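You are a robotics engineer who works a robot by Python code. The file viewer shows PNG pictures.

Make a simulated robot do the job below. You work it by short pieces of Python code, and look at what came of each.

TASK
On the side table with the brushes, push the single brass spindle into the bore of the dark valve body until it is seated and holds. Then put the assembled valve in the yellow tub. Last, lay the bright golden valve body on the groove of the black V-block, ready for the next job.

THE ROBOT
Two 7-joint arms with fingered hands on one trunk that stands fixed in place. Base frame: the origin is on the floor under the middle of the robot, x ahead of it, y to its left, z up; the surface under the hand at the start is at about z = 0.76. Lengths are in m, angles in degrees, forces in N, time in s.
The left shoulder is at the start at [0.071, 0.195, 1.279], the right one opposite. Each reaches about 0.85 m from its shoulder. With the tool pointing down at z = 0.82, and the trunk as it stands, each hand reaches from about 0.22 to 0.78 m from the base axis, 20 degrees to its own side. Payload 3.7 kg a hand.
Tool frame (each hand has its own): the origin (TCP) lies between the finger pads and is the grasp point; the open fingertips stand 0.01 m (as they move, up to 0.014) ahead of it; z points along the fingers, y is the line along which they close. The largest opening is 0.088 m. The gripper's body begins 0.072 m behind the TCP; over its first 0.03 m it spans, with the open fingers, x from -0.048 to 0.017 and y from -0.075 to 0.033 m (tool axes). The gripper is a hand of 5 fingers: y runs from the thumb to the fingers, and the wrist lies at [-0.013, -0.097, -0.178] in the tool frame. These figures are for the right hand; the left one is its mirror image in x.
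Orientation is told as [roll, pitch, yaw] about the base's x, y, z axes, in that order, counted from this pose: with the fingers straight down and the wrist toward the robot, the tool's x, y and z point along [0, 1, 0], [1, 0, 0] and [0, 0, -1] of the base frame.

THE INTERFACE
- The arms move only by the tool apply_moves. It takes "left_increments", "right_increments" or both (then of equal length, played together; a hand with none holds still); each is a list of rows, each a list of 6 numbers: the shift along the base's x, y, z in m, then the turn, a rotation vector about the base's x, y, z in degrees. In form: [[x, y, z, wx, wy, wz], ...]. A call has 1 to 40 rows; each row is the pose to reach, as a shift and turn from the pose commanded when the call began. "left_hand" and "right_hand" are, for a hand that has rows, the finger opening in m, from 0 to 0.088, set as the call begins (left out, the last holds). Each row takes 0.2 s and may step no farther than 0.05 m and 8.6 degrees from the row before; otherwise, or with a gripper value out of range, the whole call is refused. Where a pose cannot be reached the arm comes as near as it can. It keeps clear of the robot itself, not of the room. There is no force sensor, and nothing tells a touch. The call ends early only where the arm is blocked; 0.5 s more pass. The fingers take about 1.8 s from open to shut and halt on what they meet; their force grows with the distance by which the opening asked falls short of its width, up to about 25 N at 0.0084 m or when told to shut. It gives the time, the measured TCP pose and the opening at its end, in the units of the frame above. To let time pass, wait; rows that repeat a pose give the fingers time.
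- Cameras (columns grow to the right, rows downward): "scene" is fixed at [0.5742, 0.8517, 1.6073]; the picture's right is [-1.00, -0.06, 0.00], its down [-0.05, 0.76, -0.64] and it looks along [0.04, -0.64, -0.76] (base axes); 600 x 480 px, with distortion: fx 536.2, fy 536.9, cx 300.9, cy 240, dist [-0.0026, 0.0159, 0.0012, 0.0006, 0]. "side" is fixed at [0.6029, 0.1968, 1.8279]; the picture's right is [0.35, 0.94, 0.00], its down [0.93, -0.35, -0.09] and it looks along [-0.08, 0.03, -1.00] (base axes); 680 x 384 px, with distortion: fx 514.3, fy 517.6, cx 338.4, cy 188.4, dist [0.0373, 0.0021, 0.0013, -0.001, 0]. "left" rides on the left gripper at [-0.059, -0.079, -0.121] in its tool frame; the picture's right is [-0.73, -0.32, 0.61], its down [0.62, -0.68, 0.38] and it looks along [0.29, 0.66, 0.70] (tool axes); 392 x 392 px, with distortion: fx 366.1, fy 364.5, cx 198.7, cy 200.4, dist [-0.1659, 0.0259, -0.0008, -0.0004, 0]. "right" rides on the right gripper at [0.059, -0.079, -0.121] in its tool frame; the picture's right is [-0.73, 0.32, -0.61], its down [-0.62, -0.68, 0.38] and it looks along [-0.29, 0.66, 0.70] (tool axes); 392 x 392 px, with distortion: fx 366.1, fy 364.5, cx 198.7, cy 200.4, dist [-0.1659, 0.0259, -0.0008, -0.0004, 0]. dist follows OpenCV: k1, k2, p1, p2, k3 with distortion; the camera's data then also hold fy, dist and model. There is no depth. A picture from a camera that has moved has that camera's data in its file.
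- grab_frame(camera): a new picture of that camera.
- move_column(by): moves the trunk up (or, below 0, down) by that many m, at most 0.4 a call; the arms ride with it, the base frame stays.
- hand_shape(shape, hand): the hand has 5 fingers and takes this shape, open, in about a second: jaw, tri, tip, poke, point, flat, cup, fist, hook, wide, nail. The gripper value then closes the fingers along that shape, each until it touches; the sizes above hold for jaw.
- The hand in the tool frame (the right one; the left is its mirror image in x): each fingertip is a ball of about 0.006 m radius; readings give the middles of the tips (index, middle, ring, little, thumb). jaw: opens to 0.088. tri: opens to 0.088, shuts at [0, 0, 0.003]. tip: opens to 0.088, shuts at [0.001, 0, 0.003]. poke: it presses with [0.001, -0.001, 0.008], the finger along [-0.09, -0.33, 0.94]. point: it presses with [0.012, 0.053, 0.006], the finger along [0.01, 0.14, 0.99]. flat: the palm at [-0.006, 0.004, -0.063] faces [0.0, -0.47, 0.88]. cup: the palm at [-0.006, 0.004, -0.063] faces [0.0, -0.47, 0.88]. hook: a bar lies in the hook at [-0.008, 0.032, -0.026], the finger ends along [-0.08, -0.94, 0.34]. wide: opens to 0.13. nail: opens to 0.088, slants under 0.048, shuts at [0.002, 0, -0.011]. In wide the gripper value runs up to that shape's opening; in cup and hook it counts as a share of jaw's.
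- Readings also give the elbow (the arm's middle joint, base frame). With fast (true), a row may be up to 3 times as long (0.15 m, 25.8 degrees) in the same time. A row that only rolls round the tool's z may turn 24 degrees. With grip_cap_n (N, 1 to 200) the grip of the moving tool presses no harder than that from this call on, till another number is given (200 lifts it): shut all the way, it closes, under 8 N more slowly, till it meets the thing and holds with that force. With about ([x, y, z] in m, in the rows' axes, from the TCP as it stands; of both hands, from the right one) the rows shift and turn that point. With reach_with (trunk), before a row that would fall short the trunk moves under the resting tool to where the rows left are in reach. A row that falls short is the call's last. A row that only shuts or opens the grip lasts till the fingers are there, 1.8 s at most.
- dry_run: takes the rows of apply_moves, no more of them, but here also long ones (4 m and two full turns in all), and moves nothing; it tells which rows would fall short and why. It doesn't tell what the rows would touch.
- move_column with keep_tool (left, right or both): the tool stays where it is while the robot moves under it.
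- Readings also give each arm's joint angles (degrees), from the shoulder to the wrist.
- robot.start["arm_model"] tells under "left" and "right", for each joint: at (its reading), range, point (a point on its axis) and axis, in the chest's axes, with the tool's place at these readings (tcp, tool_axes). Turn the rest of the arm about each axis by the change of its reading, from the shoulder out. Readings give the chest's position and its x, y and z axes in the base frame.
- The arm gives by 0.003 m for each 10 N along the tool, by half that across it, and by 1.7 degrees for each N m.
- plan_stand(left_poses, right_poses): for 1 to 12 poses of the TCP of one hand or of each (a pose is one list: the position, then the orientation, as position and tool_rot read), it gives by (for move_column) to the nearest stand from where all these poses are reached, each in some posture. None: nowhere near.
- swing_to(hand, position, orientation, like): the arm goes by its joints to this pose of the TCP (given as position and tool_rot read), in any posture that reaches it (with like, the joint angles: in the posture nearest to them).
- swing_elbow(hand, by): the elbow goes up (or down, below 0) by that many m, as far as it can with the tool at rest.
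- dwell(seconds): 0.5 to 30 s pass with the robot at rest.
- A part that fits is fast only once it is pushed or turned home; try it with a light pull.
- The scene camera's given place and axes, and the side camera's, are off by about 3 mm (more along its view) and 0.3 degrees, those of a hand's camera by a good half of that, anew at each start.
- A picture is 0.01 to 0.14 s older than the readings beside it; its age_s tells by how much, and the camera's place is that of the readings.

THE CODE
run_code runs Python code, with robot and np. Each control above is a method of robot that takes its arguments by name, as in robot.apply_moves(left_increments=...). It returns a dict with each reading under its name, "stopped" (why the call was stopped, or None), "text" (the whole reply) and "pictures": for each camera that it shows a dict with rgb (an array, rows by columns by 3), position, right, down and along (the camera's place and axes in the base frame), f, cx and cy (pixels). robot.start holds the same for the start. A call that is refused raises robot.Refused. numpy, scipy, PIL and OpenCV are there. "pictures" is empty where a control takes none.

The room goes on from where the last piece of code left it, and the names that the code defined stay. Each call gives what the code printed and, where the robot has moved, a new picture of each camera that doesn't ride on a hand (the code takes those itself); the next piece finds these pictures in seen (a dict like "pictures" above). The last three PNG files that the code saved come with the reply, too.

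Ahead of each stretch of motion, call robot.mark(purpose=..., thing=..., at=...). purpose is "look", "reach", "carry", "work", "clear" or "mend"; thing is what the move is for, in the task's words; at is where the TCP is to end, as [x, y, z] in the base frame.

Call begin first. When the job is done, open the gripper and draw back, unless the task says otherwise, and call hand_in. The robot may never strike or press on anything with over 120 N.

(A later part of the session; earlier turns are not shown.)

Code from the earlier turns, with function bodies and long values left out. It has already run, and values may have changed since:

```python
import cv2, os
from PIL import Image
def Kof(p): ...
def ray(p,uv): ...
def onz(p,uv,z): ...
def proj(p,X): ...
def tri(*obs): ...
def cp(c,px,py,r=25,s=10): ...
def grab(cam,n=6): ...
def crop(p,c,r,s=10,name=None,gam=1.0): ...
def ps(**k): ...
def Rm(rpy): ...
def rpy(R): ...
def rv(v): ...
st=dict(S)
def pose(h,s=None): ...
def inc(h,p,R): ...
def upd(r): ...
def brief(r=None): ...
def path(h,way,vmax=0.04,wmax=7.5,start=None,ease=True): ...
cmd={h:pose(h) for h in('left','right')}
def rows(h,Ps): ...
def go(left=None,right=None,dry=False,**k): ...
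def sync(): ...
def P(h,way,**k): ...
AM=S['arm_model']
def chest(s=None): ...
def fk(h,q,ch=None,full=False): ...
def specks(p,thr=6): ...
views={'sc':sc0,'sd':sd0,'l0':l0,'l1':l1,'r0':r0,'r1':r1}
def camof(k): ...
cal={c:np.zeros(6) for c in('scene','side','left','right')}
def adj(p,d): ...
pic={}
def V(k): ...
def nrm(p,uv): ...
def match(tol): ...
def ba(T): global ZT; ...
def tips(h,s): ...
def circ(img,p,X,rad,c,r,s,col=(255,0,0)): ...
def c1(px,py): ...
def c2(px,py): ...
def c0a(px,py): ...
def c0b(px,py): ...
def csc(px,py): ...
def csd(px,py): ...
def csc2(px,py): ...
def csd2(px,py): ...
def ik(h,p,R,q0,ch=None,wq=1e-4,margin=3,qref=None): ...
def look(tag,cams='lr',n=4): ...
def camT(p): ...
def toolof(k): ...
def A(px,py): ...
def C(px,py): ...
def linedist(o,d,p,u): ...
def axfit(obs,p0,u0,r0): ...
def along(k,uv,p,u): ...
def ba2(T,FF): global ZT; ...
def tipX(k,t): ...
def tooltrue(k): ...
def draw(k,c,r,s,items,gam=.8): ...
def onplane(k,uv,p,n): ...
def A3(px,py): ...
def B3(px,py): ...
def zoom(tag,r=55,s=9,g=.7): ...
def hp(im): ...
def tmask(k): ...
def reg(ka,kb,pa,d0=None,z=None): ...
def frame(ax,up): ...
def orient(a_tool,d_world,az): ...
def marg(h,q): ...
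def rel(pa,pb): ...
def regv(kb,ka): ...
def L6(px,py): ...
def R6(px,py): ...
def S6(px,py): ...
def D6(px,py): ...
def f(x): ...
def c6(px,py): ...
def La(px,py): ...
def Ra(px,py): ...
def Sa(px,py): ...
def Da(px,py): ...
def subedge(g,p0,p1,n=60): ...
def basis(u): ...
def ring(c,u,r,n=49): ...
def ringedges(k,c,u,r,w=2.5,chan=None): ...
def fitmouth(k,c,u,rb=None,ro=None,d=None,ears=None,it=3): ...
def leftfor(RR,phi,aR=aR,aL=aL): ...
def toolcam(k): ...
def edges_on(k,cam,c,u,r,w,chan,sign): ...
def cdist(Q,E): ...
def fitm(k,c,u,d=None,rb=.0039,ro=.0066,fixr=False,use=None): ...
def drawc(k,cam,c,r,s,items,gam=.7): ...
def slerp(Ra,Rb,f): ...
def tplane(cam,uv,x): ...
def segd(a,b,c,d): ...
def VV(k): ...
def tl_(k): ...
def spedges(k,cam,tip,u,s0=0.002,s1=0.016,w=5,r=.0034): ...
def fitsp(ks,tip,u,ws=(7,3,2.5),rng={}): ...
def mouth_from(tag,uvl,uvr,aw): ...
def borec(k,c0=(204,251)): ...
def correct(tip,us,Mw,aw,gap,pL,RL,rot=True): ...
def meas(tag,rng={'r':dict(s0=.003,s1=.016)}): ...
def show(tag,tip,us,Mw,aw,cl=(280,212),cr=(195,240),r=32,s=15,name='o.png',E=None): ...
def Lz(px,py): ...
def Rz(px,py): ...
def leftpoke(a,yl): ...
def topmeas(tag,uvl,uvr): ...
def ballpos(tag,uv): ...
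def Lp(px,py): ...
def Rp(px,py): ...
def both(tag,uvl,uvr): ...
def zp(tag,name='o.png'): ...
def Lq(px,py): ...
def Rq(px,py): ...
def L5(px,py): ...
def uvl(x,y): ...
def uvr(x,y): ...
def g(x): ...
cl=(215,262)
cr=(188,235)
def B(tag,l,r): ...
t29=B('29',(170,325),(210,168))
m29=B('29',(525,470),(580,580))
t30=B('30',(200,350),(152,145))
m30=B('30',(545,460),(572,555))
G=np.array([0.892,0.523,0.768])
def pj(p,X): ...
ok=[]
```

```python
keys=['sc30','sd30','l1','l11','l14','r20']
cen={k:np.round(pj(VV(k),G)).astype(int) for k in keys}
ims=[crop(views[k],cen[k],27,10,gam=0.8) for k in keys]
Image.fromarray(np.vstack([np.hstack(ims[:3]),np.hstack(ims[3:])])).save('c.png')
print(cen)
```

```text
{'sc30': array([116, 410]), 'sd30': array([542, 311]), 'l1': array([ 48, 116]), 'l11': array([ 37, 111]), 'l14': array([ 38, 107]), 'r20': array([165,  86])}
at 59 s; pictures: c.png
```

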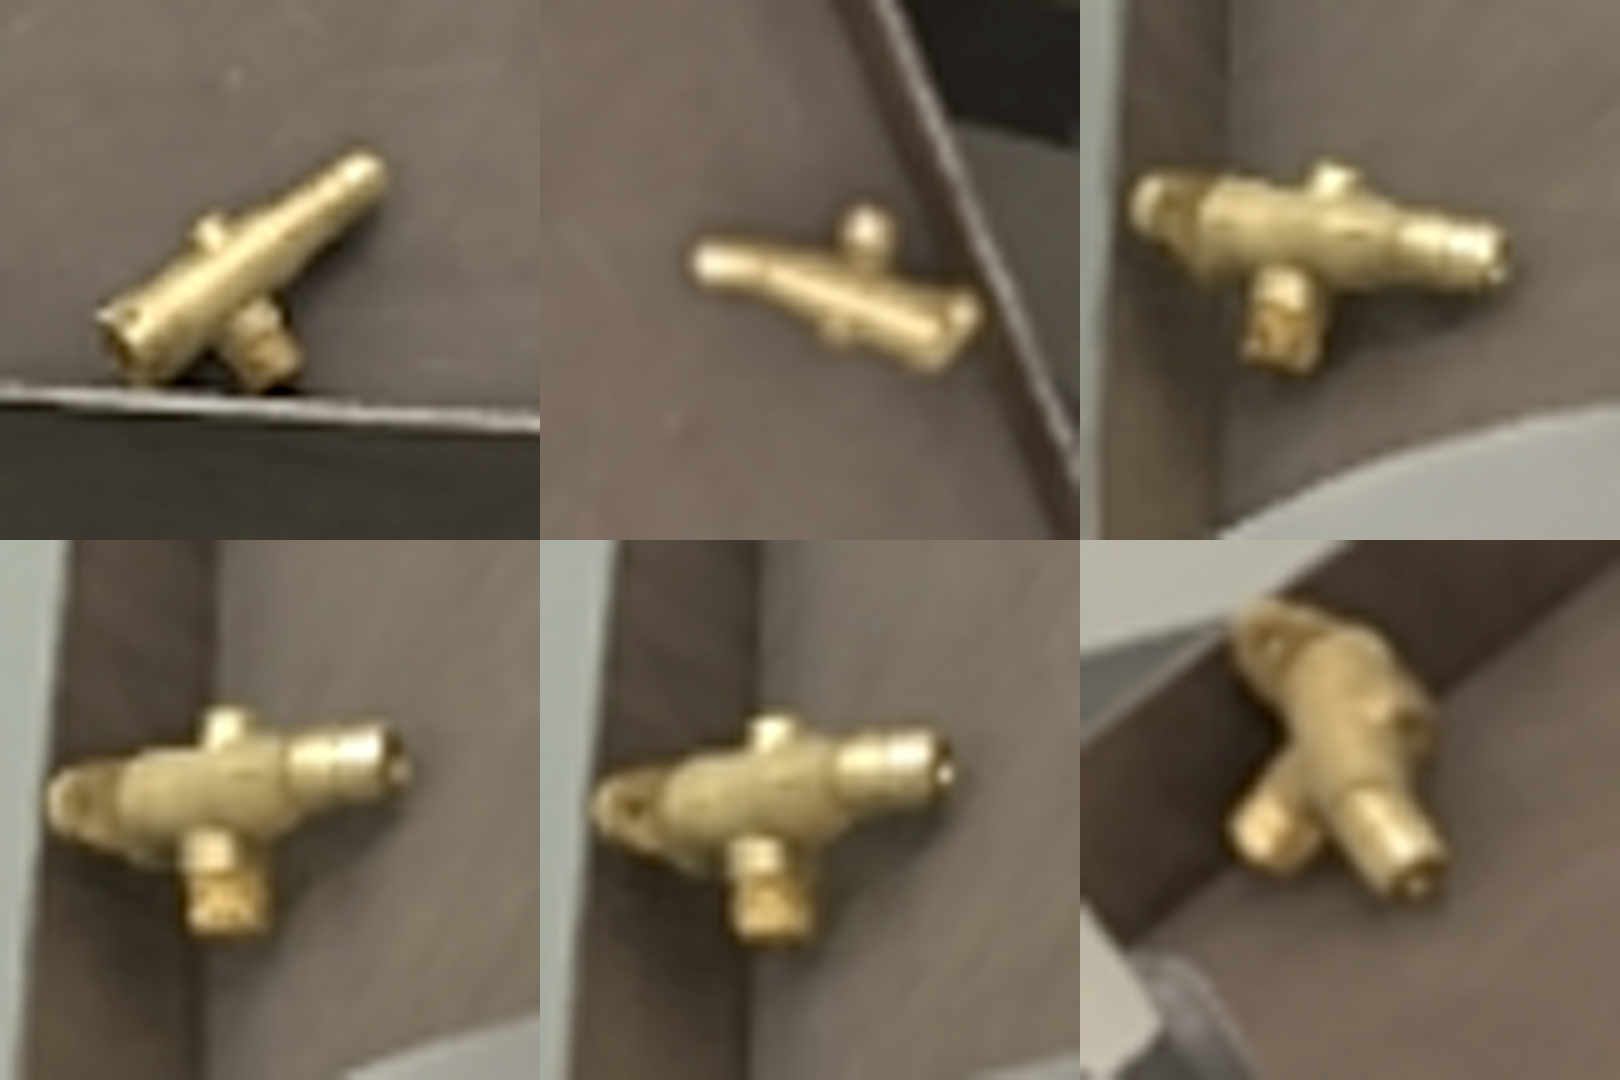

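```python
def T(d): return tri(*[(VV(k),cp(cen[k],x,y,27,10)) for k,(x,y) in d.items()])
gn=T({'sc30':(372,168),'sd30':(157,260),'l1':(420,258),'l11':(398,222),'l14':(402,228),'r20':(335,340)})
gp=T({'sc30':(275,368),'sd30':(328,215),'l1':(202,352),'l11':(228,382),'l14':(232,385),'r20':(182,298)})
gb=T({'sc30':(205,225),'sd30':(295,337),'l1':(255,170),'l11':(230,175),'l14':(232,182)})
ge=T({'sc30':(108,318),'sd30':(432,305),'l1':(60,198),'l11':(55,263),'l14':(60,268),'r20':(165,80)})
gc=T({'sc30':(235,272),'sd30':(310,297),'l1':(222,238),'l11':(218,250),'l14':(222,256),'r20':(268,185)})
for n,x in zip('nozzle port boss ear centre'.split(),(gn,gp,gb,ge,gc)): print(n,x)
a=gc[0]-gn[0]; print(np.linalg.norm(a),a/np.linalg.norm(a),np.degrees(np.arctan2(a[1],a[0])))
# tub + block crops
cs=[np.array([0.519,0.071,0.80]),np.array([0.507,0.216,0.78])]
cT={k:np.round(pj(VV(k),cs[0])).astype(int) for k in ('sc30','sd30')}
Image.fromarray(np.hstack([crop(views[k],cT[k],48,9,gam=0.8) for k in cT])).save('d.png'); print(cT)
okB=[]
for k in views:
    p=VV(k); uv=pj(p,cs[1]); H,W=p['rgb'].shape[:2]; d=cs[1]-p['position']
    if 5<uv[0]<W-5 and 5<uv[1]<H-5 and d@p['along']>0.7*np.linalg.norm(d): okB.append((k,uv.round(),round(np.linalg.norm(d),3)))
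print(okB)
```

```text
nozzle (array([0.8824, 0.5033, 0.7642]), [0.0002, 0.0006, 0.0006, 0.0005, 0.0014, 0.0014])
port (array([0.8875, 0.5369, 0.7658]), [0.001, 0.0018, 0.0014, 0.0007, 0.001, 0.0016])
boss (array([0.9024, 0.5191, 0.7769]), [0.0003, 0.0003, 0.0004, 0.0004, 0.0008])
ear (array([0.9044, 0.5424, 0.7877]), [0.0047, 0.0014, 0.0008, 0.0007, 0.0019, 0.0015])
centre (array([0.8969, 0.5259, 0.7745]), [0.0009, 0.0005, 0.0007, 0.0004, 0.0014, 0.0026])
0.02873841171407088 [0.5058 0.7856 0.3564] 57.226766120602285
{'sc30': array([349, 203]), 'sd30': array([265, 215])}
[('sc', array([354., 265.]), np.float64(1.046)), ('sd', array([331., 184.]), np.float64(1.051)), ('l0', array([366.,  88.]), np.float64(0.444)), ('sc2', array([354., 265.]), np.float64(1.046)), ('sd2', array([331., 184.]), np.float64(1.051)), ('sc5', array([354., 265.]), np.float64(1.046)), ('sd5', array([331., 184.]), np.float64(1.051)), ('sc6', array([354., 265.]), np.float64(1.046)), ('sd6', array([331., 184.]), np.float64(1.051)), ('sc10', array([354., 265.]), np.float64(1.046)), ('sd10', array([331., 184.]), np.float64(1.051)), ('sc20', array([354., 265.]), np.float64(1.046)), ('sd20', array([331., 184.]), np.float64(1.051)), ('sc30', array([354., 265.]), np.float64(1.046)), ('sd30', array([331., 184.]), np.float64(1.051))]
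at 59 s; pictures: d.png
```

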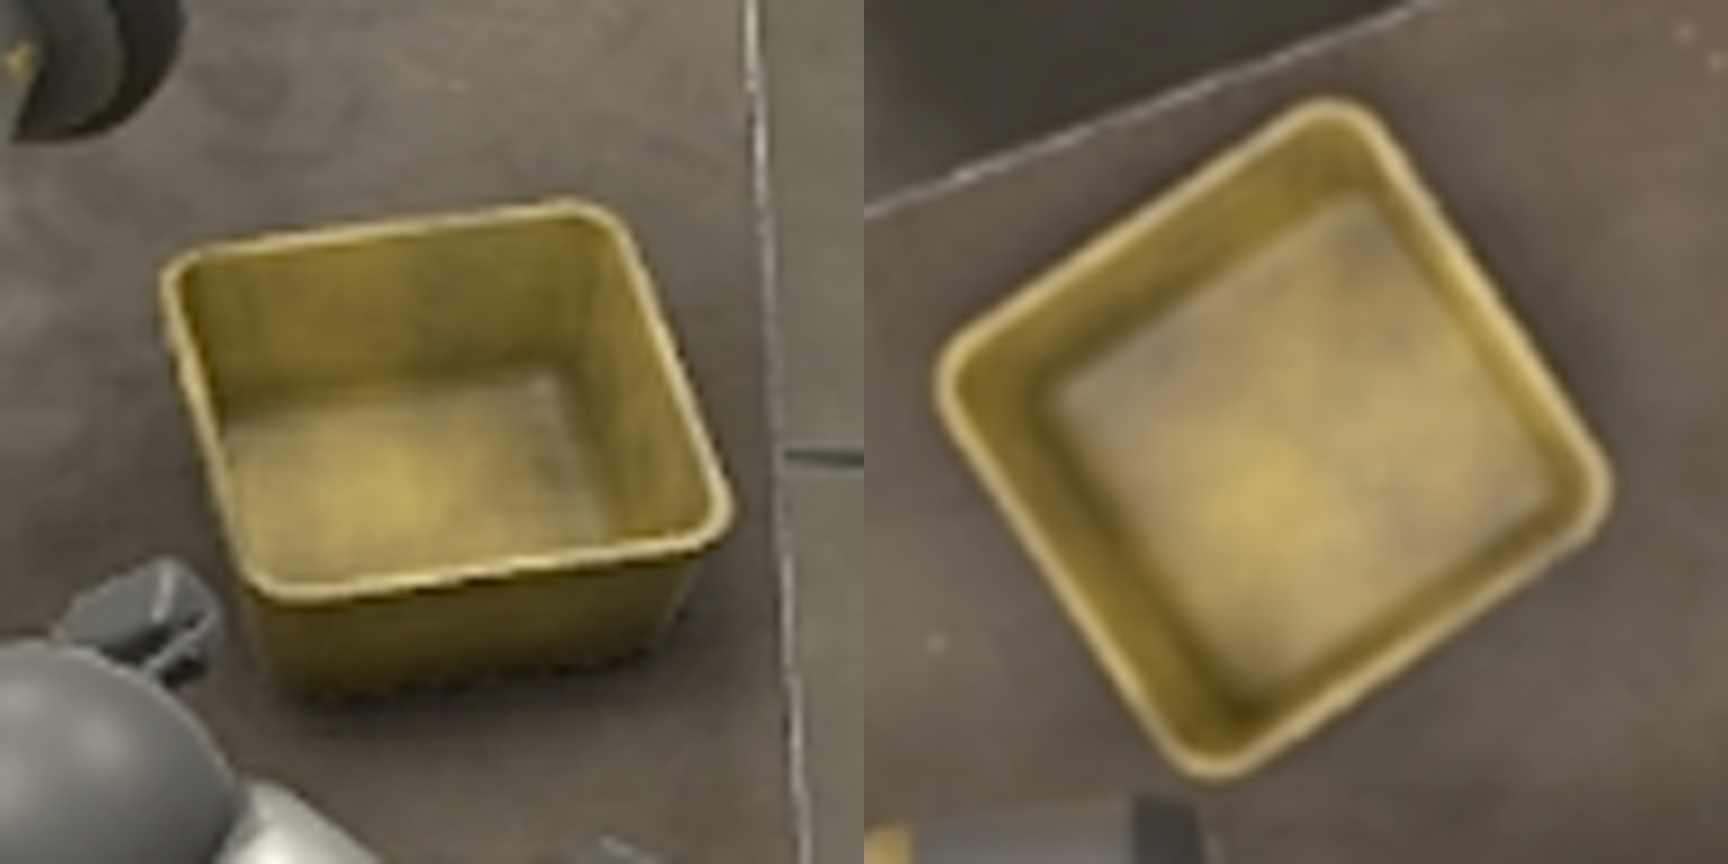

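```python
def TT(a,b): return tri((VV('sc30'),cp(cT['sc30'],*a,48,9)),(VV('sd30'),cp(cT['sd30'],*b,48,9)))
tc=[TT((175,272),(349,770)),TT((603,212),(81,378)),TT((718,525),(466,105)),TT((268,588),(739,492))]
for t in tc: print(t)
tub=np.array([t[0] for t in tc]); tubc=tub.mean(0); print(tubc,[np.linalg.norm(tub[i]-tub[i-1]) for i in range(4)])
fl=[onz(VV('sd30'),cp(cT['sd30'],x,y,48,9),0.763) for x,y in((1275-864,695),(1050-864,400),(1360-864,195),(1560-864,490))]
print(fl,[np.linalg.norm(fl[i]-fl[i-1]) for i in range(4)],np.mean(fl,0))
kb=['sc','sd30','l0']
cB={k:np.round(pj(VV(k),cs[1])).astype(int) for k in kb}
ims=[crop(views['sc'],cB['sc'],20,15,gam=0.6),crop(views['sd30'],cB['sd30'],20,15,gam=0.6),crop(views['l0'],cB['l0'],30,10,gam=0.6)]
Image.fromarray(np.hstack(ims)).save('c.png'); print(cB)
```

```text
(array([0.581 , 0.0293, 0.8091]), [0.0004, 0.0004])
(array([0.48  , 0.0032, 0.8092]), [0.0008, 0.0008])
(array([0.4549, 0.1024, 0.8081]), [0.0007, 0.0007])
(array([0.5558, 0.1295, 0.8105]), [0.0007, 0.0007])
[0.5179 0.0661 0.8092] [np.float64(0.10337091365748832), np.float64(0.10425649662283956), np.float64(0.10232233451592633), np.float64(0.10458326142077717)]
[array([0.5695, 0.0406, 0.763 ]), array([0.4884, 0.0152, 0.763 ]), array([0.4694, 0.0975, 0.763 ]), array([0.5489, 0.1173, 0.763 ])] [np.float64(0.0794137339935119), np.float64(0.08494621421732967), np.float64(0.08453746283022509), np.float64(0.0819282250485768)] [0.5191 0.0677 0.763 ]
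{'sc': array([354, 265]), 'sd30': array([331, 184]), 'l0': array([366,  88])}
at 59 s; pictures: c.png
```

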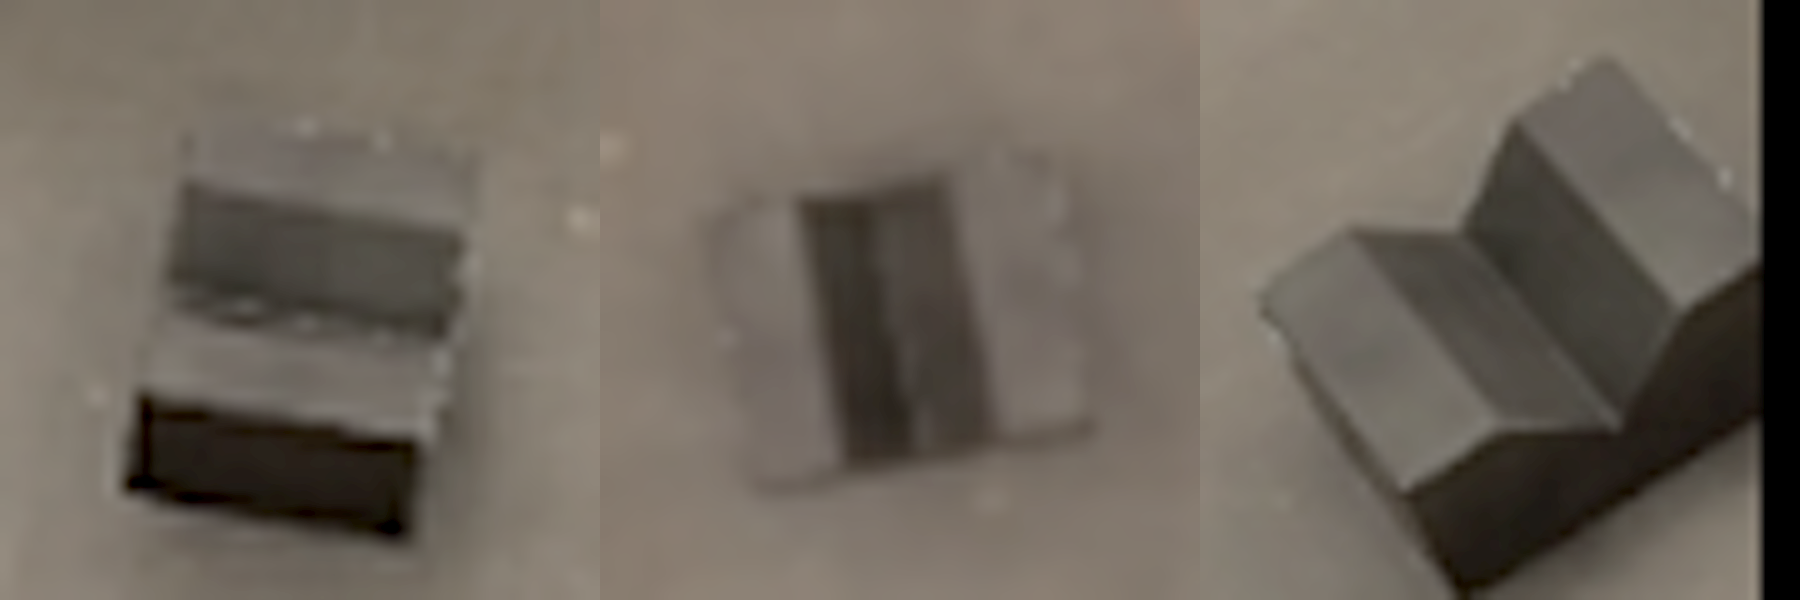

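```python
sp={'sc':(20,15),'sd30':(20,15),'l0':(30,10)}
def TB(d): return tri(*[(VV(k),cp(cB[k],x,y,*sp[k])) for k,(x,y) in d.items()])
vb={'farL':TB({'sc':(165,295),'sd30':(395,440),'l0':(155,232)}),
'farR':TB({'sc':(185,185),'sd30':(245,468),'l0':(318,122)}),
'nearL':TB({'sc':(447,340),'sd30':(350,175),'l0':(292,432)}),
'nearR':TB({'sc':(467,230),'sd30':(200,200),'l0':(483,310)}),
'botF':TB({'sd30':(315,455),'l0':(265,233)}),'botN':TB({'sd30':(273,195),'l0':(418,428)}),
'oFL':TB({'sc':(140,390),'sd30':(497,425),'l0':(58,295)}),'oNL':TB({'sc':(425,438),'l0':(203,490)}),'oFR':TB({'sc':(195,115),'sd30':(160,485),'l0':(405,58)}),
'baseNL':TB({'sc':(412,540),'l0':(262,598)})}
for k,v in vb.items(): print(k,v)
vc=np.mean([vb[k][0] for k in('farL','farR','nearL','nearR')],0)
va=(vb['farL'][0]+vb['farR'][0]-vb['nearL'][0]-vb['nearR'][0])/2
print(vc,va,np.linalg.norm(va),np.degrees(np.arctan2(va[1],va[0])),np.linalg.norm(vb['farL'][0]-vb['farR'][0]))
print(AM['left']['range']); print(AM['right']['range'])
```

```text
farL (array([0.5267, 0.2202, 0.7839]), [0.0012, 0.001, 0.0011])
farR (array([0.5236, 0.1996, 0.7825]), [0.0002, 0.0004, 0.0003])
nearL (array([0.4908, 0.2275, 0.7855]), [0.0019, 0.0013, 0.0021])
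nearR (array([0.4873, 0.2062, 0.7836]), [0.0004, 0.0009, 0.0006])
botF (array([0.5249, 0.2097, 0.7723]), [0.0003, 0.0003])
botN (array([0.4895, 0.2166, 0.7718]), [0.0, 0.0])
oFL (array([0.5297, 0.2335, 0.7824]), [0.0007, 0.0009, 0.0003])
oNL (array([0.4929, 0.2399, 0.7837]), [0.0002, 0.0002])
oFR (array([0.5221, 0.1879, 0.7828]), [0.0002, 0.0003, 0.0004])
baseNL (array([0.4927, 0.2398, 0.7619]), [0.0001, 0.0001])
[0.5071 0.2133 0.7839] [ 0.0361 -0.0069 -0.0014] 0.036779993738442485 -10.891191434632422 0.020859179095074176
[[-66.0, 170.0], [-23.0, 147.0], [-147.0, 147.0], [2.0, 144.0], [-164.0, 164.0], [-115.0, 115.0], [-172.0, 172.0]]
[[-66.0, 170.0], [-23.0, 147.0], [-147.0, 147.0], [2.0, 144.0], [-164.0, 164.0], [-115.0, 115.0], [-172.0, 172.0]]
at 59 s; pictures: none, as the robot has not moved
```

```python
def sheet(keys,name,n=3,s=1.6):
    ims=[]
    for k in keys:
        im=cv2.resize(views[k]['rgb'],None,fx=s,fy=s,interpolation=cv2.INTER_CUBIC).copy()
        cv2.putText(im,k,(10,30),0,1,(255,255,0),2); ims.append(im)
    while len(ims)%n: ims.append(ims[0]*0)
    Image.fromarray(np.vstack([np.hstack(ims[i:i+n]) for i in range(0,len(ims),n)])).save(name)
sheet(['r2','r3','r5','r6','r7','r8'],'c.png')
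sheet(['r9','r10','r11','l10','l11','l13'],'d.png')
sheet(['l14','r14','l15','r15','l17','r17'],'e.png')
```

```text
at 59 s; pictures: c.png, d.png, e.png
```

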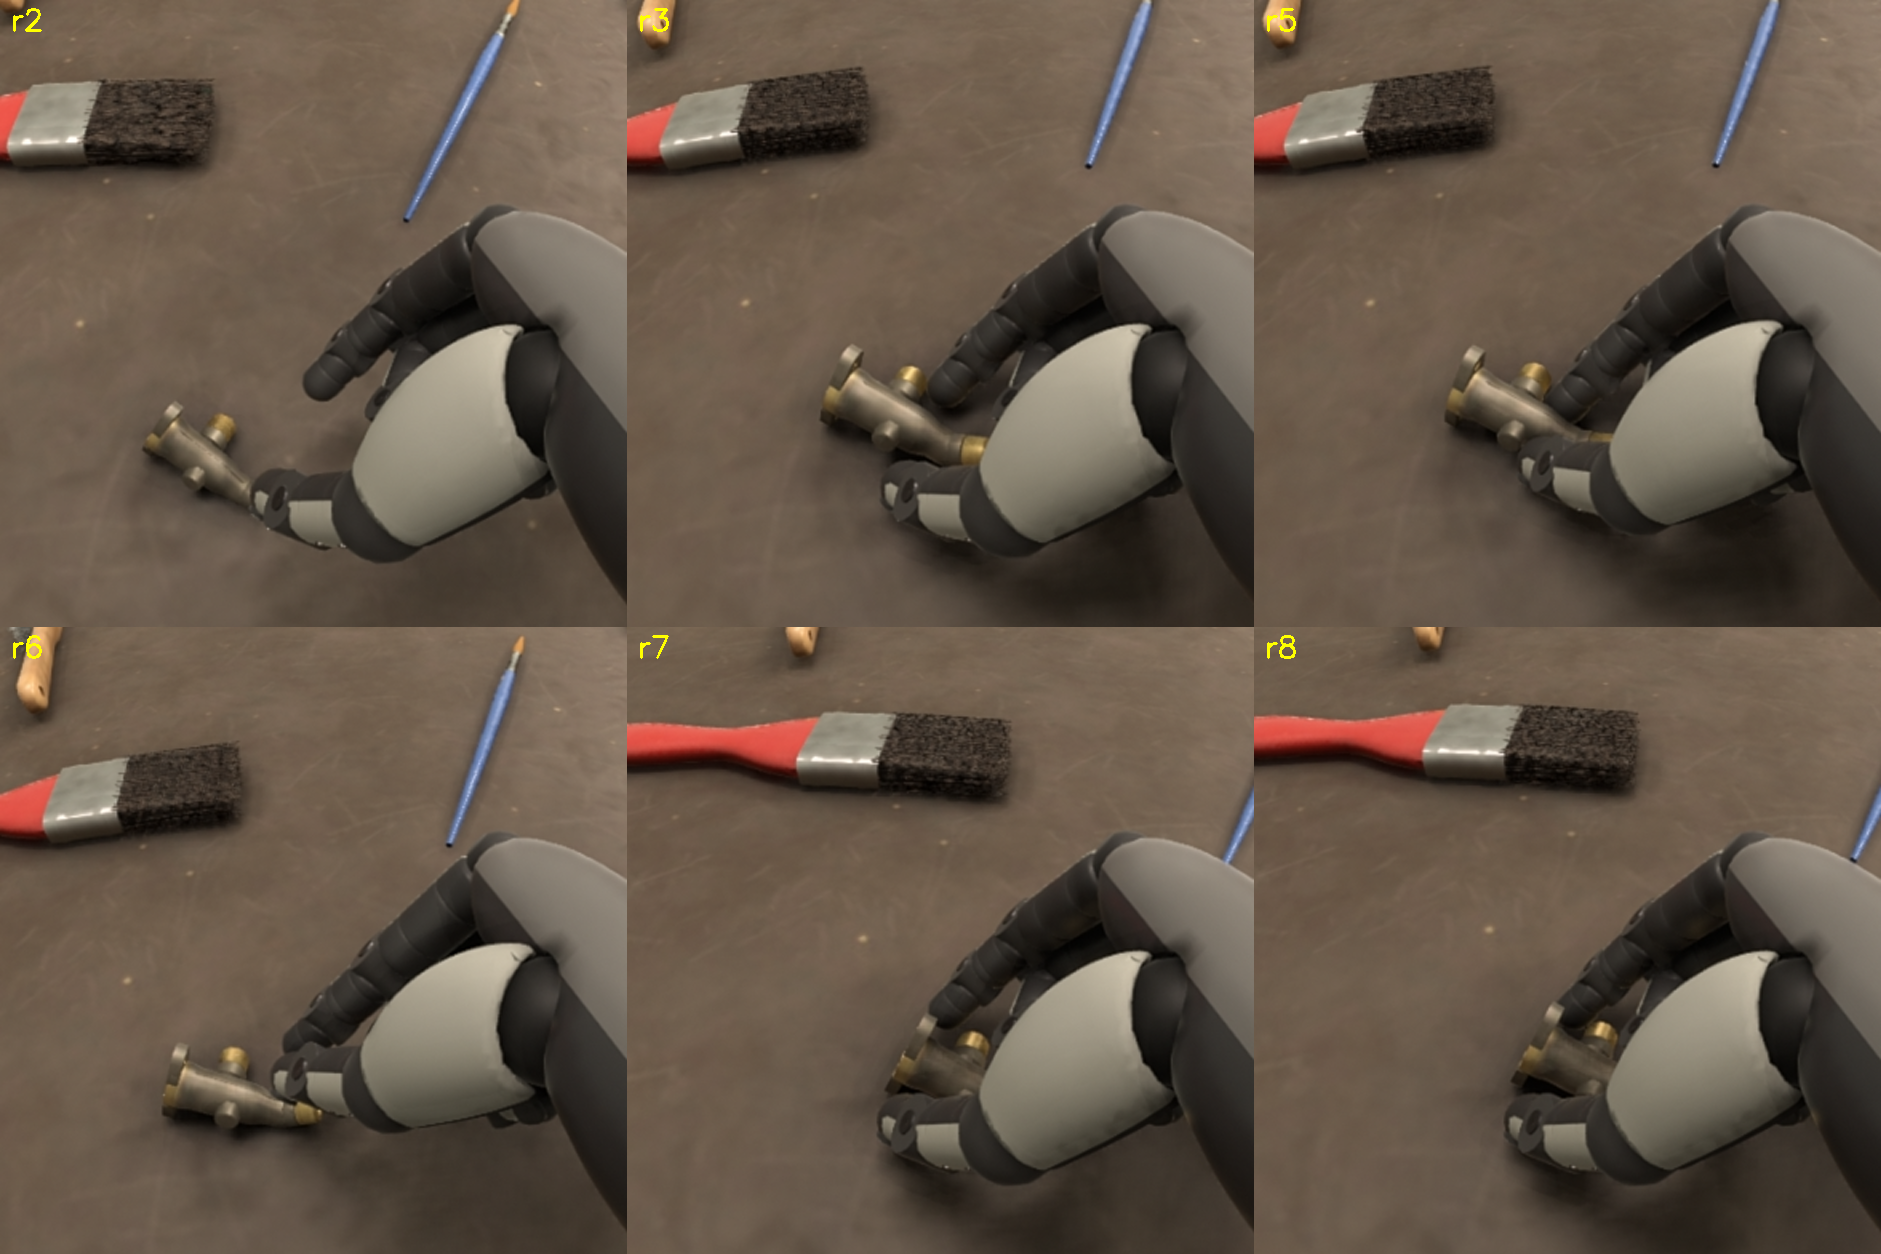

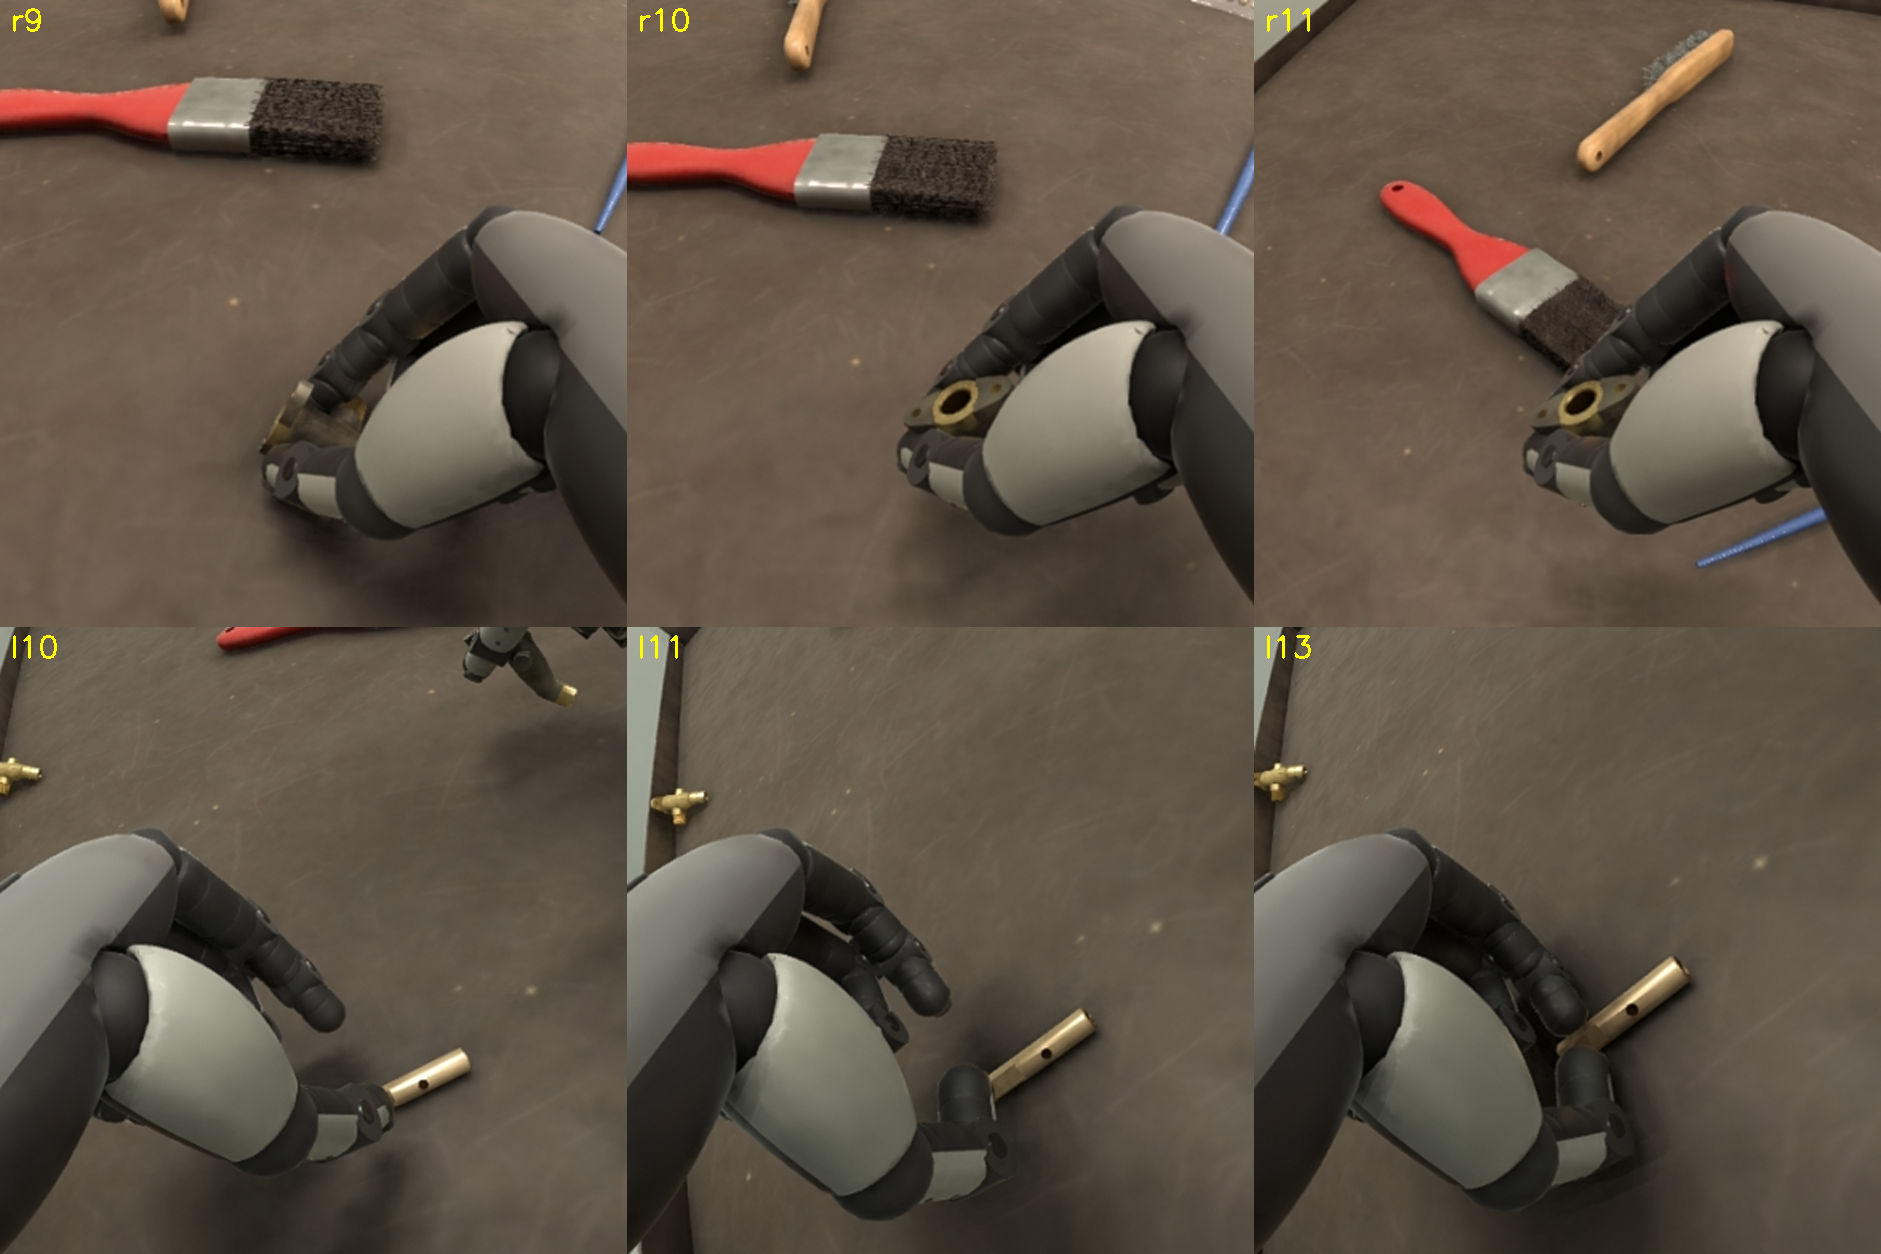

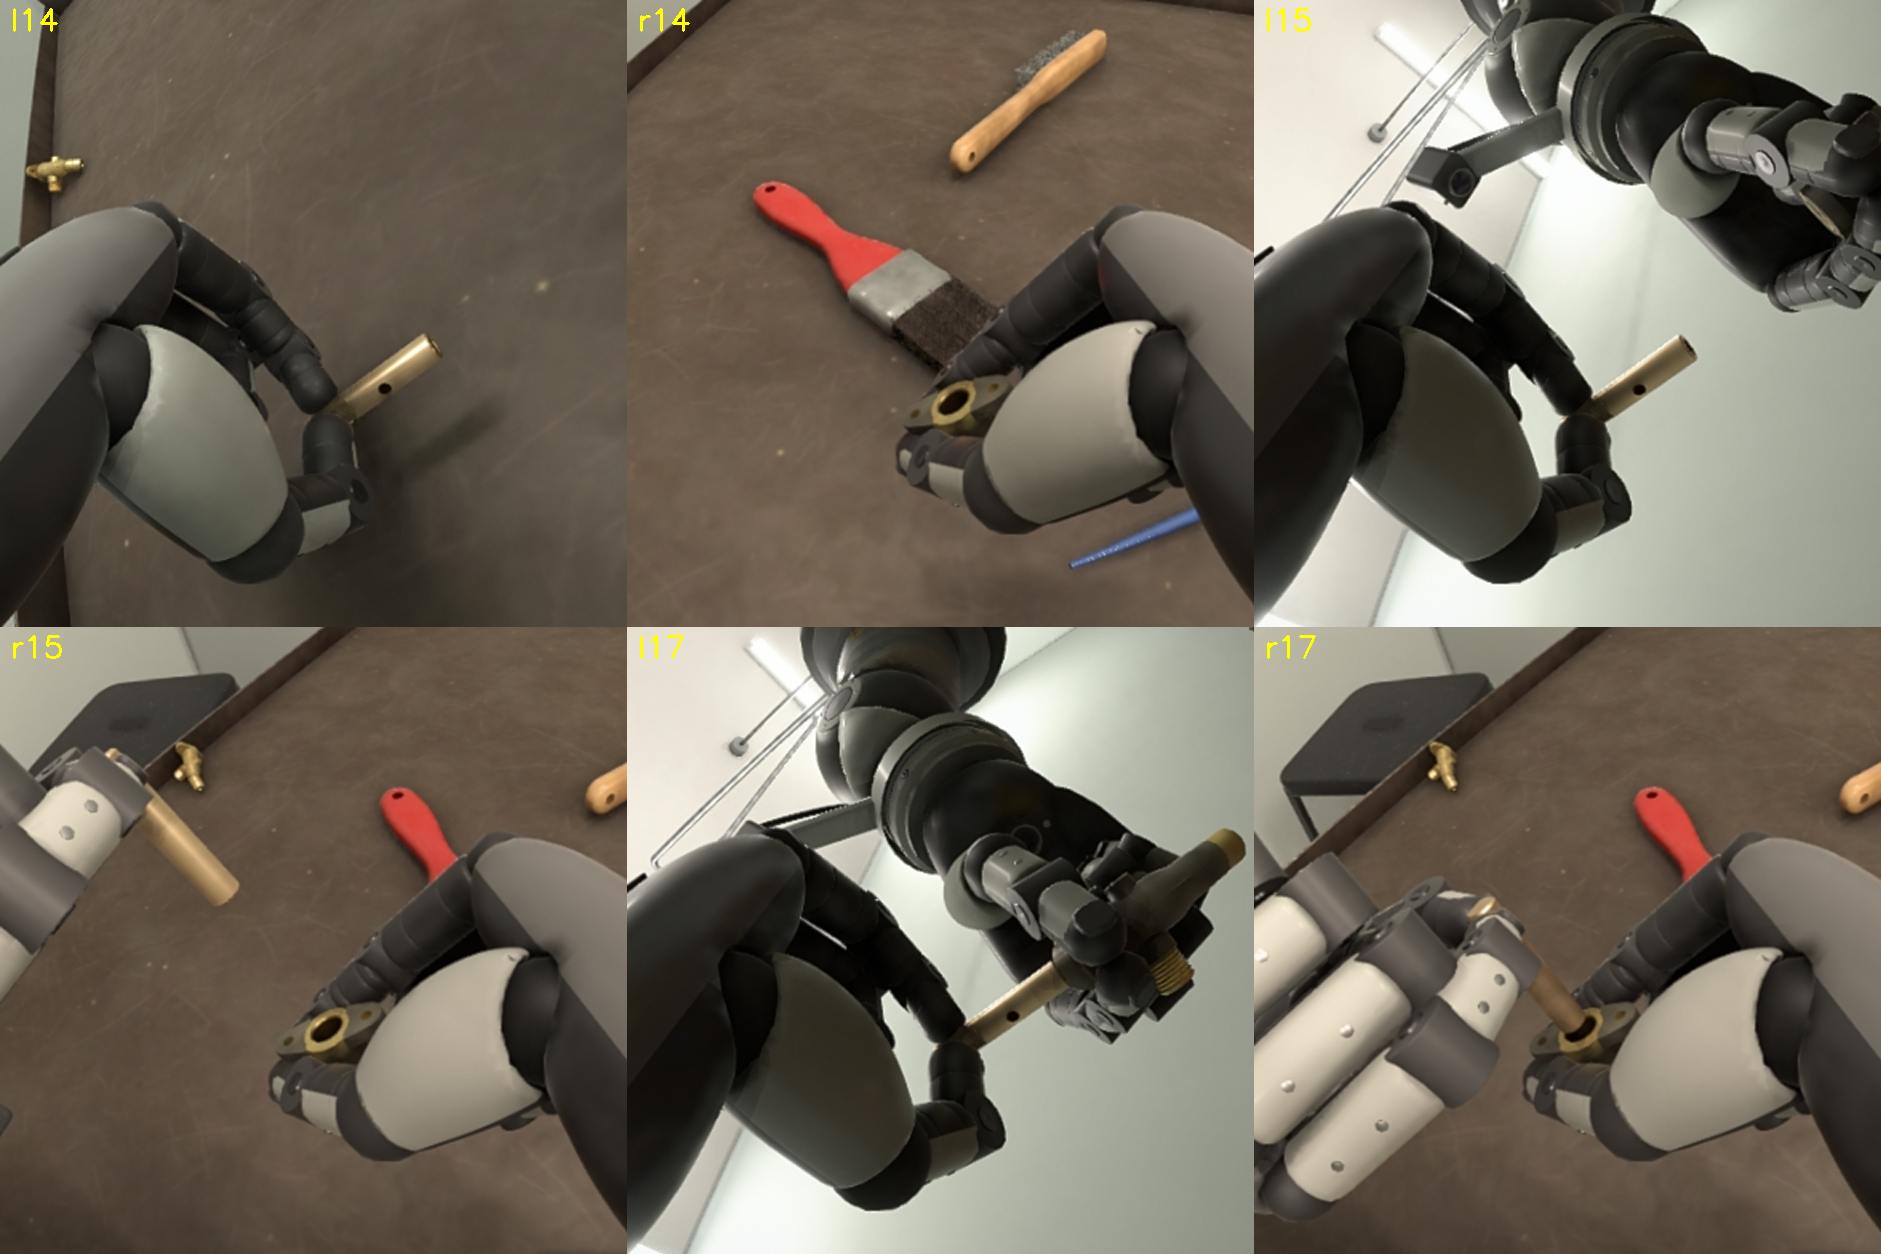

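```python
qR=np.array(st['right_joint angles']); qL=np.array(st['left_joint angles'])
for yaw in (14.5,37,59.5):
  for roll in (0,12,25):
    for pit in (0,10):
      R=Rm([roll,pit,yaw]); q,e=ik('right',np.array([0.518,0.066,0.777]),R,qR)
      pp,RR,pts=fk('right',q,full=True)
      print('R',(roll,pit,yaw),q.round(),round(e,4),'elb',pts[3].round(3),'wr',pts[5].round(3))
print()
for r_ in [(30,0,-22),(27,0,-22),(35,0,-22),(30,-10,-22),(20,0,-22),(30,0,-35)]:
    R=Rm(r_); tip=np.array([0.8855,0.510,0.769]); p=tip-R@np.array([-0.0024,0,-0.0107])
    q,e=ik('left',p,R,qL); pp,RR,pts=fk('left',q,full=True)
    print('L',r_,p.round(4),q.round(),round(e,4),'elb',pts[3].round(3),'wr',pts[5].round(3))
```

```text
R (0, 0, 14.5) [ 132.   -6. -118.  123. -127.  103.  -43.] 0.0 elb [ 0.556 -0.135  1.08 ] wr [0.4   0.091 0.94 ]
R (0, 10, 14.5) [ 126.   -1. -110.  120. -123.  103.  -56.] 0.0 elb [ 0.56  -0.164  1.052] wr [0.429 0.099 0.956]
R (12, 0, 14.5) [ 127.    4. -114.  128. -136.   99.  -42.] 0.0 elb [ 0.561 -0.189  1.053] wr [0.409 0.057 0.948]
R (12, 10, 14.5) [ 132.    4. -114.  125. -124.   89.  -47.] 0.0 elb [ 0.561 -0.192  1.083] wr [0.439 0.065 0.964]
R (25, 0, 14.5) [ 121.   14. -111.  133. -146.   93.  -43.] 0.0 elb [ 0.554 -0.248  1.02 ] wr [0.418 0.02  0.947]
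R (25, 10, 14.5) [ 123.   15. -108.  129. -133.   86.  -48.] 0.0 elb [ 0.555 -0.253  1.037] wr [0.448 0.027 0.964]
R (0, 0, 37) [ 124.    6. -115.  131. -148.   99.  -68.] 0.0 elb [ 0.56  -0.201  1.036] wr [0.399 0.044 0.94 ]
R (0, 10, 37) [ 128.    4. -113.  127. -134.   93.  -73.] 0.0 elb [ 0.561 -0.193  1.063] wr [0.423 0.062 0.956]
R (12, 0, 37) [ 118.   16. -109.  133. -151.   90.  -71.] 0.0 elb [ 0.55  -0.258  1.007] wr [0.42  0.016 0.948]
R (12, 10, 37) [ 123.   13. -108.  128. -136.   86.  -75.] 0.0 elb [ 0.556 -0.245  1.034] wr [0.445 0.035 0.964]
R (25, 0, 37) [ 115.   25. -105.  134. -151.   77.  -71.] 0.0 elb [ 0.533 -0.307  0.994] wr [ 0.444 -0.015  0.947]
R (25, 10, 37) [ 121.   21. -105.  129. -135.   75.  -74.] 0.0 elb [ 0.545 -0.289  1.023] wr [0.469 0.004 0.964]
R (0, 0, 59.5) [ 116.   19. -110.  135. -160.   84.  -96.] 0.0 elb [ 0.544 -0.275  0.997] wr [0.417 0.    0.94 ]
R (0, 10, 59.5) [ 126.   13. -112.  131. -143.   81.  -95.] 0.0 elb [ 0.558 -0.24   1.049] wr [0.432 0.026 0.956]
R (12, 0, 59.5) [ 113.   26. -104.  134. -152.   73.  -99.] 0.0 elb [ 0.529 -0.313  0.985] wr [ 0.447 -0.018  0.948]
R (12, 10, 59.5) [ 125.   19. -109.  129. -137.   71.  -96.] 0.0 elb [ 0.551 -0.275  1.046] wr [0.463 0.009 0.964]
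R (25, 0, 59.5) [ 112.   31. -100.  131. -142.   60. -102.] 0.0 elb [ 0.515 -0.342  0.983] wr [ 0.48  -0.037  0.947]
R (25, 10, 59.5) [ 123.   24. -107.  127. -128.   60. -100.] 0.0 elb [ 0.541 -0.307  1.038] wr [ 0.496 -0.01   0.964]

L (30, 0, -22) [0.8892 0.5146 0.7597] [110.  34. -51.  11.  91. -51. -89.] 0.0245 elb [0.507 0.364 0.999] wr [0.766 0.52  0.935]
L (27, 0, -22) [0.889  0.5141 0.7595] [110.  35. -52.  11.  93. -52. -89.] 0.0295 elb [0.506 0.366 0.999] wr [0.764 0.523 0.936]
L (35, 0, -22) [0.8895 0.5153 0.7603] [109.  34. -51.  11.  88. -49. -90.] 0.0163 elb [0.509 0.361 0.998] wr [0.769 0.513 0.934]
L (30, -10, -22) [0.8906 0.514  0.7602] [107.  36. -48.  11. 102. -48. -99.] 0.016 elb [0.5   0.372 0.989] wr [0.751 0.536 0.917]
L (20, 0, -22) [0.8885 0.513  0.7589] [109.  36. -50.  11.  95. -55. -87.] 0.0411 elb [0.504 0.37  0.999] wr [0.759 0.532 0.936]
L (30, 0, -35) [0.8901 0.5137 0.7597] [ 110.   35.  -55.   11.   99.  -56. -103.] 0.0374 elb [0.505 0.368 0.999] wr [0.761 0.528 0.936]
at 59 s; pictures: none, as the robot has not moved
```

```python
for r_ in [(30,0,-22),(25,0,-22),(20,0,-22),(10,0,-22),(35,0,-22),(40,0,-22),(45,0,-22),(30,-10,-22),(30,0,-35),(20,0,-35)]:
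    R=Rm(r_); tip=np.array([0.8855,0.510,0.769]); p=tip-R@np.array([-0.0024,0,-0.0107])
    print(r_,ps(left_poses=[[float(x) for x in p]+[float(x) for x in r_]]).replace('\n',' ')[:300])
print(robot.start['text'][:2500] if 'text' in robot.start else robot.start.keys())
```

```text
(30, 0, -22) by: None
(25, 0, -22) by: None
(20, 0, -22) by: None
(10, 0, -22) by: None
(35, 0, -22) by: None
(40, 0, -22) by: None
(45, 0, -22) by: 0.0
(30, -10, -22) by: None
(30, 0, -35) by: None
(20, 0, -35) by: None
time_s: 0.0
left_position: [0.3104, 0.3759, 0.9892]
left_tool_rot: [0.0, 0.0, 0.0]
left_grip_width: 0.0875
left_shape: jaw
left_fingertips: [[-0.0051, 0.0492, 0.0024], [0.0093, 0.0497, 0.0027], [0.0227, 0.05, 0.0001], [0.0364, 0.0482, -0.016], [0.0001, -0.0501, 0.0017]]
left_joint angles: [-28.8, 28.8, 41.9, 142.3, 49.1, -83.1, 1.3]
left_elbow: [-0.0603, 0.3744, 1.0291]
right_position: [0.598, -0.0156, 1.0769]
right_tool_rot: [0.0, 0.1, 0.0]
right_grip_width: 0.0876
right_shape: jaw
right_fingertips: [[0.0044, 0.0484, 0.0021], [-0.0095, 0.0499, 0.0025], [-0.0229, 0.05, -0.0002], [-0.0356, 0.0476, -0.0165], [0.0002, -0.0504, 0.0015]]
right_joint angles: [91.6, 25.9, -91.1, 99.1, -128.5, 78.6, -102.4]
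right_elbow: [0.3817, -0.3133, 1.2627]
trunk travel left (down, up): [-0.297, 0.119]
chest position: [0.0515, 0.001, 1.2806]
chest axes: [[0.9975, -0.0002, -0.0706], [0.0002, 1.0, 0.0], [0.0706, 0.0, 0.9975]]
at 59 s; pictures: scene, side
```

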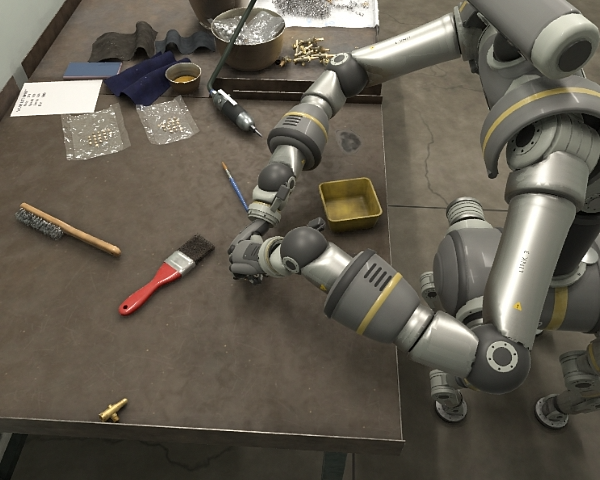

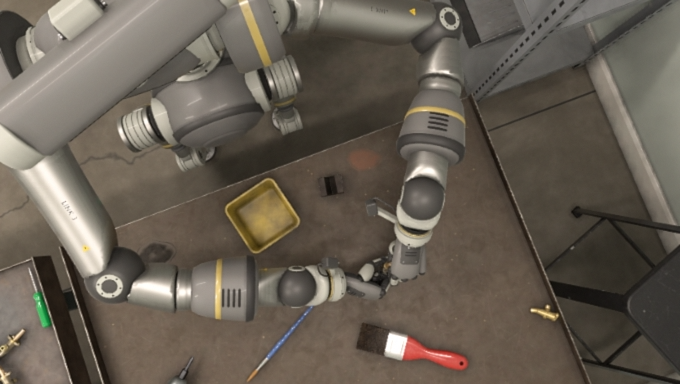

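```python
print(AM['left'])
tip=np.array([0.8855,0.510,0.769])
def tcp_for(tip,R,off=np.array([-0.0024,0,-0.0107])): return tip-R@off
for yaw in (-50,-37,-22,-10,0,15):
    line=[]
    for roll in (15,25,30,35,40,45):
        r_=(roll,0,yaw); p=tcp_for(tip,Rm(r_))
        line.append(ps(left_poses=[[float(x) for x in p]+[float(x) for x in r_]]).split('by:')[1].split()[0])
    print(yaw,line)
for pit in (-10,-20,-30):
    line=[]
    for roll in (15,25,30,35,40,45):
        r_=(roll,pit,-22); p=tcp_for(tip,Rm(r_))
        line.append(ps(left_poses=[[float(x) for x in p]+[float(x) for x in r_]]).split('by:')[1].split()[0])
    print('pitch',pit,line)
R=Rm((30,0,-22)); p=tcp_for(tip,R)
go(left=[(cmd['left'][0]+[0,0,0.05],cmd['left'][1]),(p+[0,0,0.06],R),(p,R)],dry=True)
```

```text
{'at': [-28.81, 28.77, 41.91, 142.31, 49.11, -83.07, 1.31], 'range': [[-66.0, 170.0], [-23.0, 147.0], [-147.0, 147.0], [2.0, 144.0], [-164.0, 164.0], [-115.0, 115.0], [-172.0, 172.0]], 'point': [[0.02, 0.125, 0.0], [0.02, 0.195, 0.0], [-0.0222, 0.2431, -0.0767], [-0.0964, 0.3727, -0.2579], [-0.0036, 0.3932, -0.2187], [0.1693, 0.3884, -0.1016], [0.2054, 0.3884, -0.1431]], 'axis': [[0.0, -1.0, 0.0], [0.8762, 0.0, -0.4819], [0.4224, -0.4813, 0.7681], [0.4126, -0.6524, -0.6357], [-0.8277, 0.0229, -0.5607], [-0.0175, -0.9997, -0.015], [-0.6567, 0.0001, 0.7542]], 'slides': [False, False, False, False, False, False, False], 'tcp': [0.2785, 0.3758, -0.2721], 'tool_axes': [[0.0003, 1.0, 0.0001], [0.9975, -0.0003, 0.0706], [0.0706, 0.0, -0.9975]]}
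-50 ['None', 'None', 'None', 'None', 'None', 'None']
-37 ['None', 'None', 'None', 'None', 'None', 'None']
-22 ['None', 'None', 'None', 'None', 'None', '0.0']
-10 ['None', 'None', 'None', 'None', 'None', 'None']
0 ['None', 'None', 'None', 'None', 'None', 'None']
15 ['None', 'None', 'None', 'None', 'None', 'None']
pitch -10 ['None', 'None', 'None', 'None', '0.0', '0.0']
pitch -20 ['None', 'None', 'None', '0.0', '0.0', '0.0']
pitch -30 ['None', 'None', 'None', '0.0', '0.0', '0.0']
left hand would fall short: row 2, 3 (row 2: the arm is stretched; short by 0.028 m and 3.0 degrees; the last pose is in reach with the trunk moved by -0.05 m; with reach_with the robot looks for a place from which the rows are in reach)
left fingertips at the last pose, as now bent (base frame): [[0.89, 0.505, 0.766], [0.883, 0.509, 0.802], [0.889, 0.517, 0.813], [0.894, 0.523, 0.821], [0.877, 0.517, 0.769]]
at 59 s; pictures: scene, side
```

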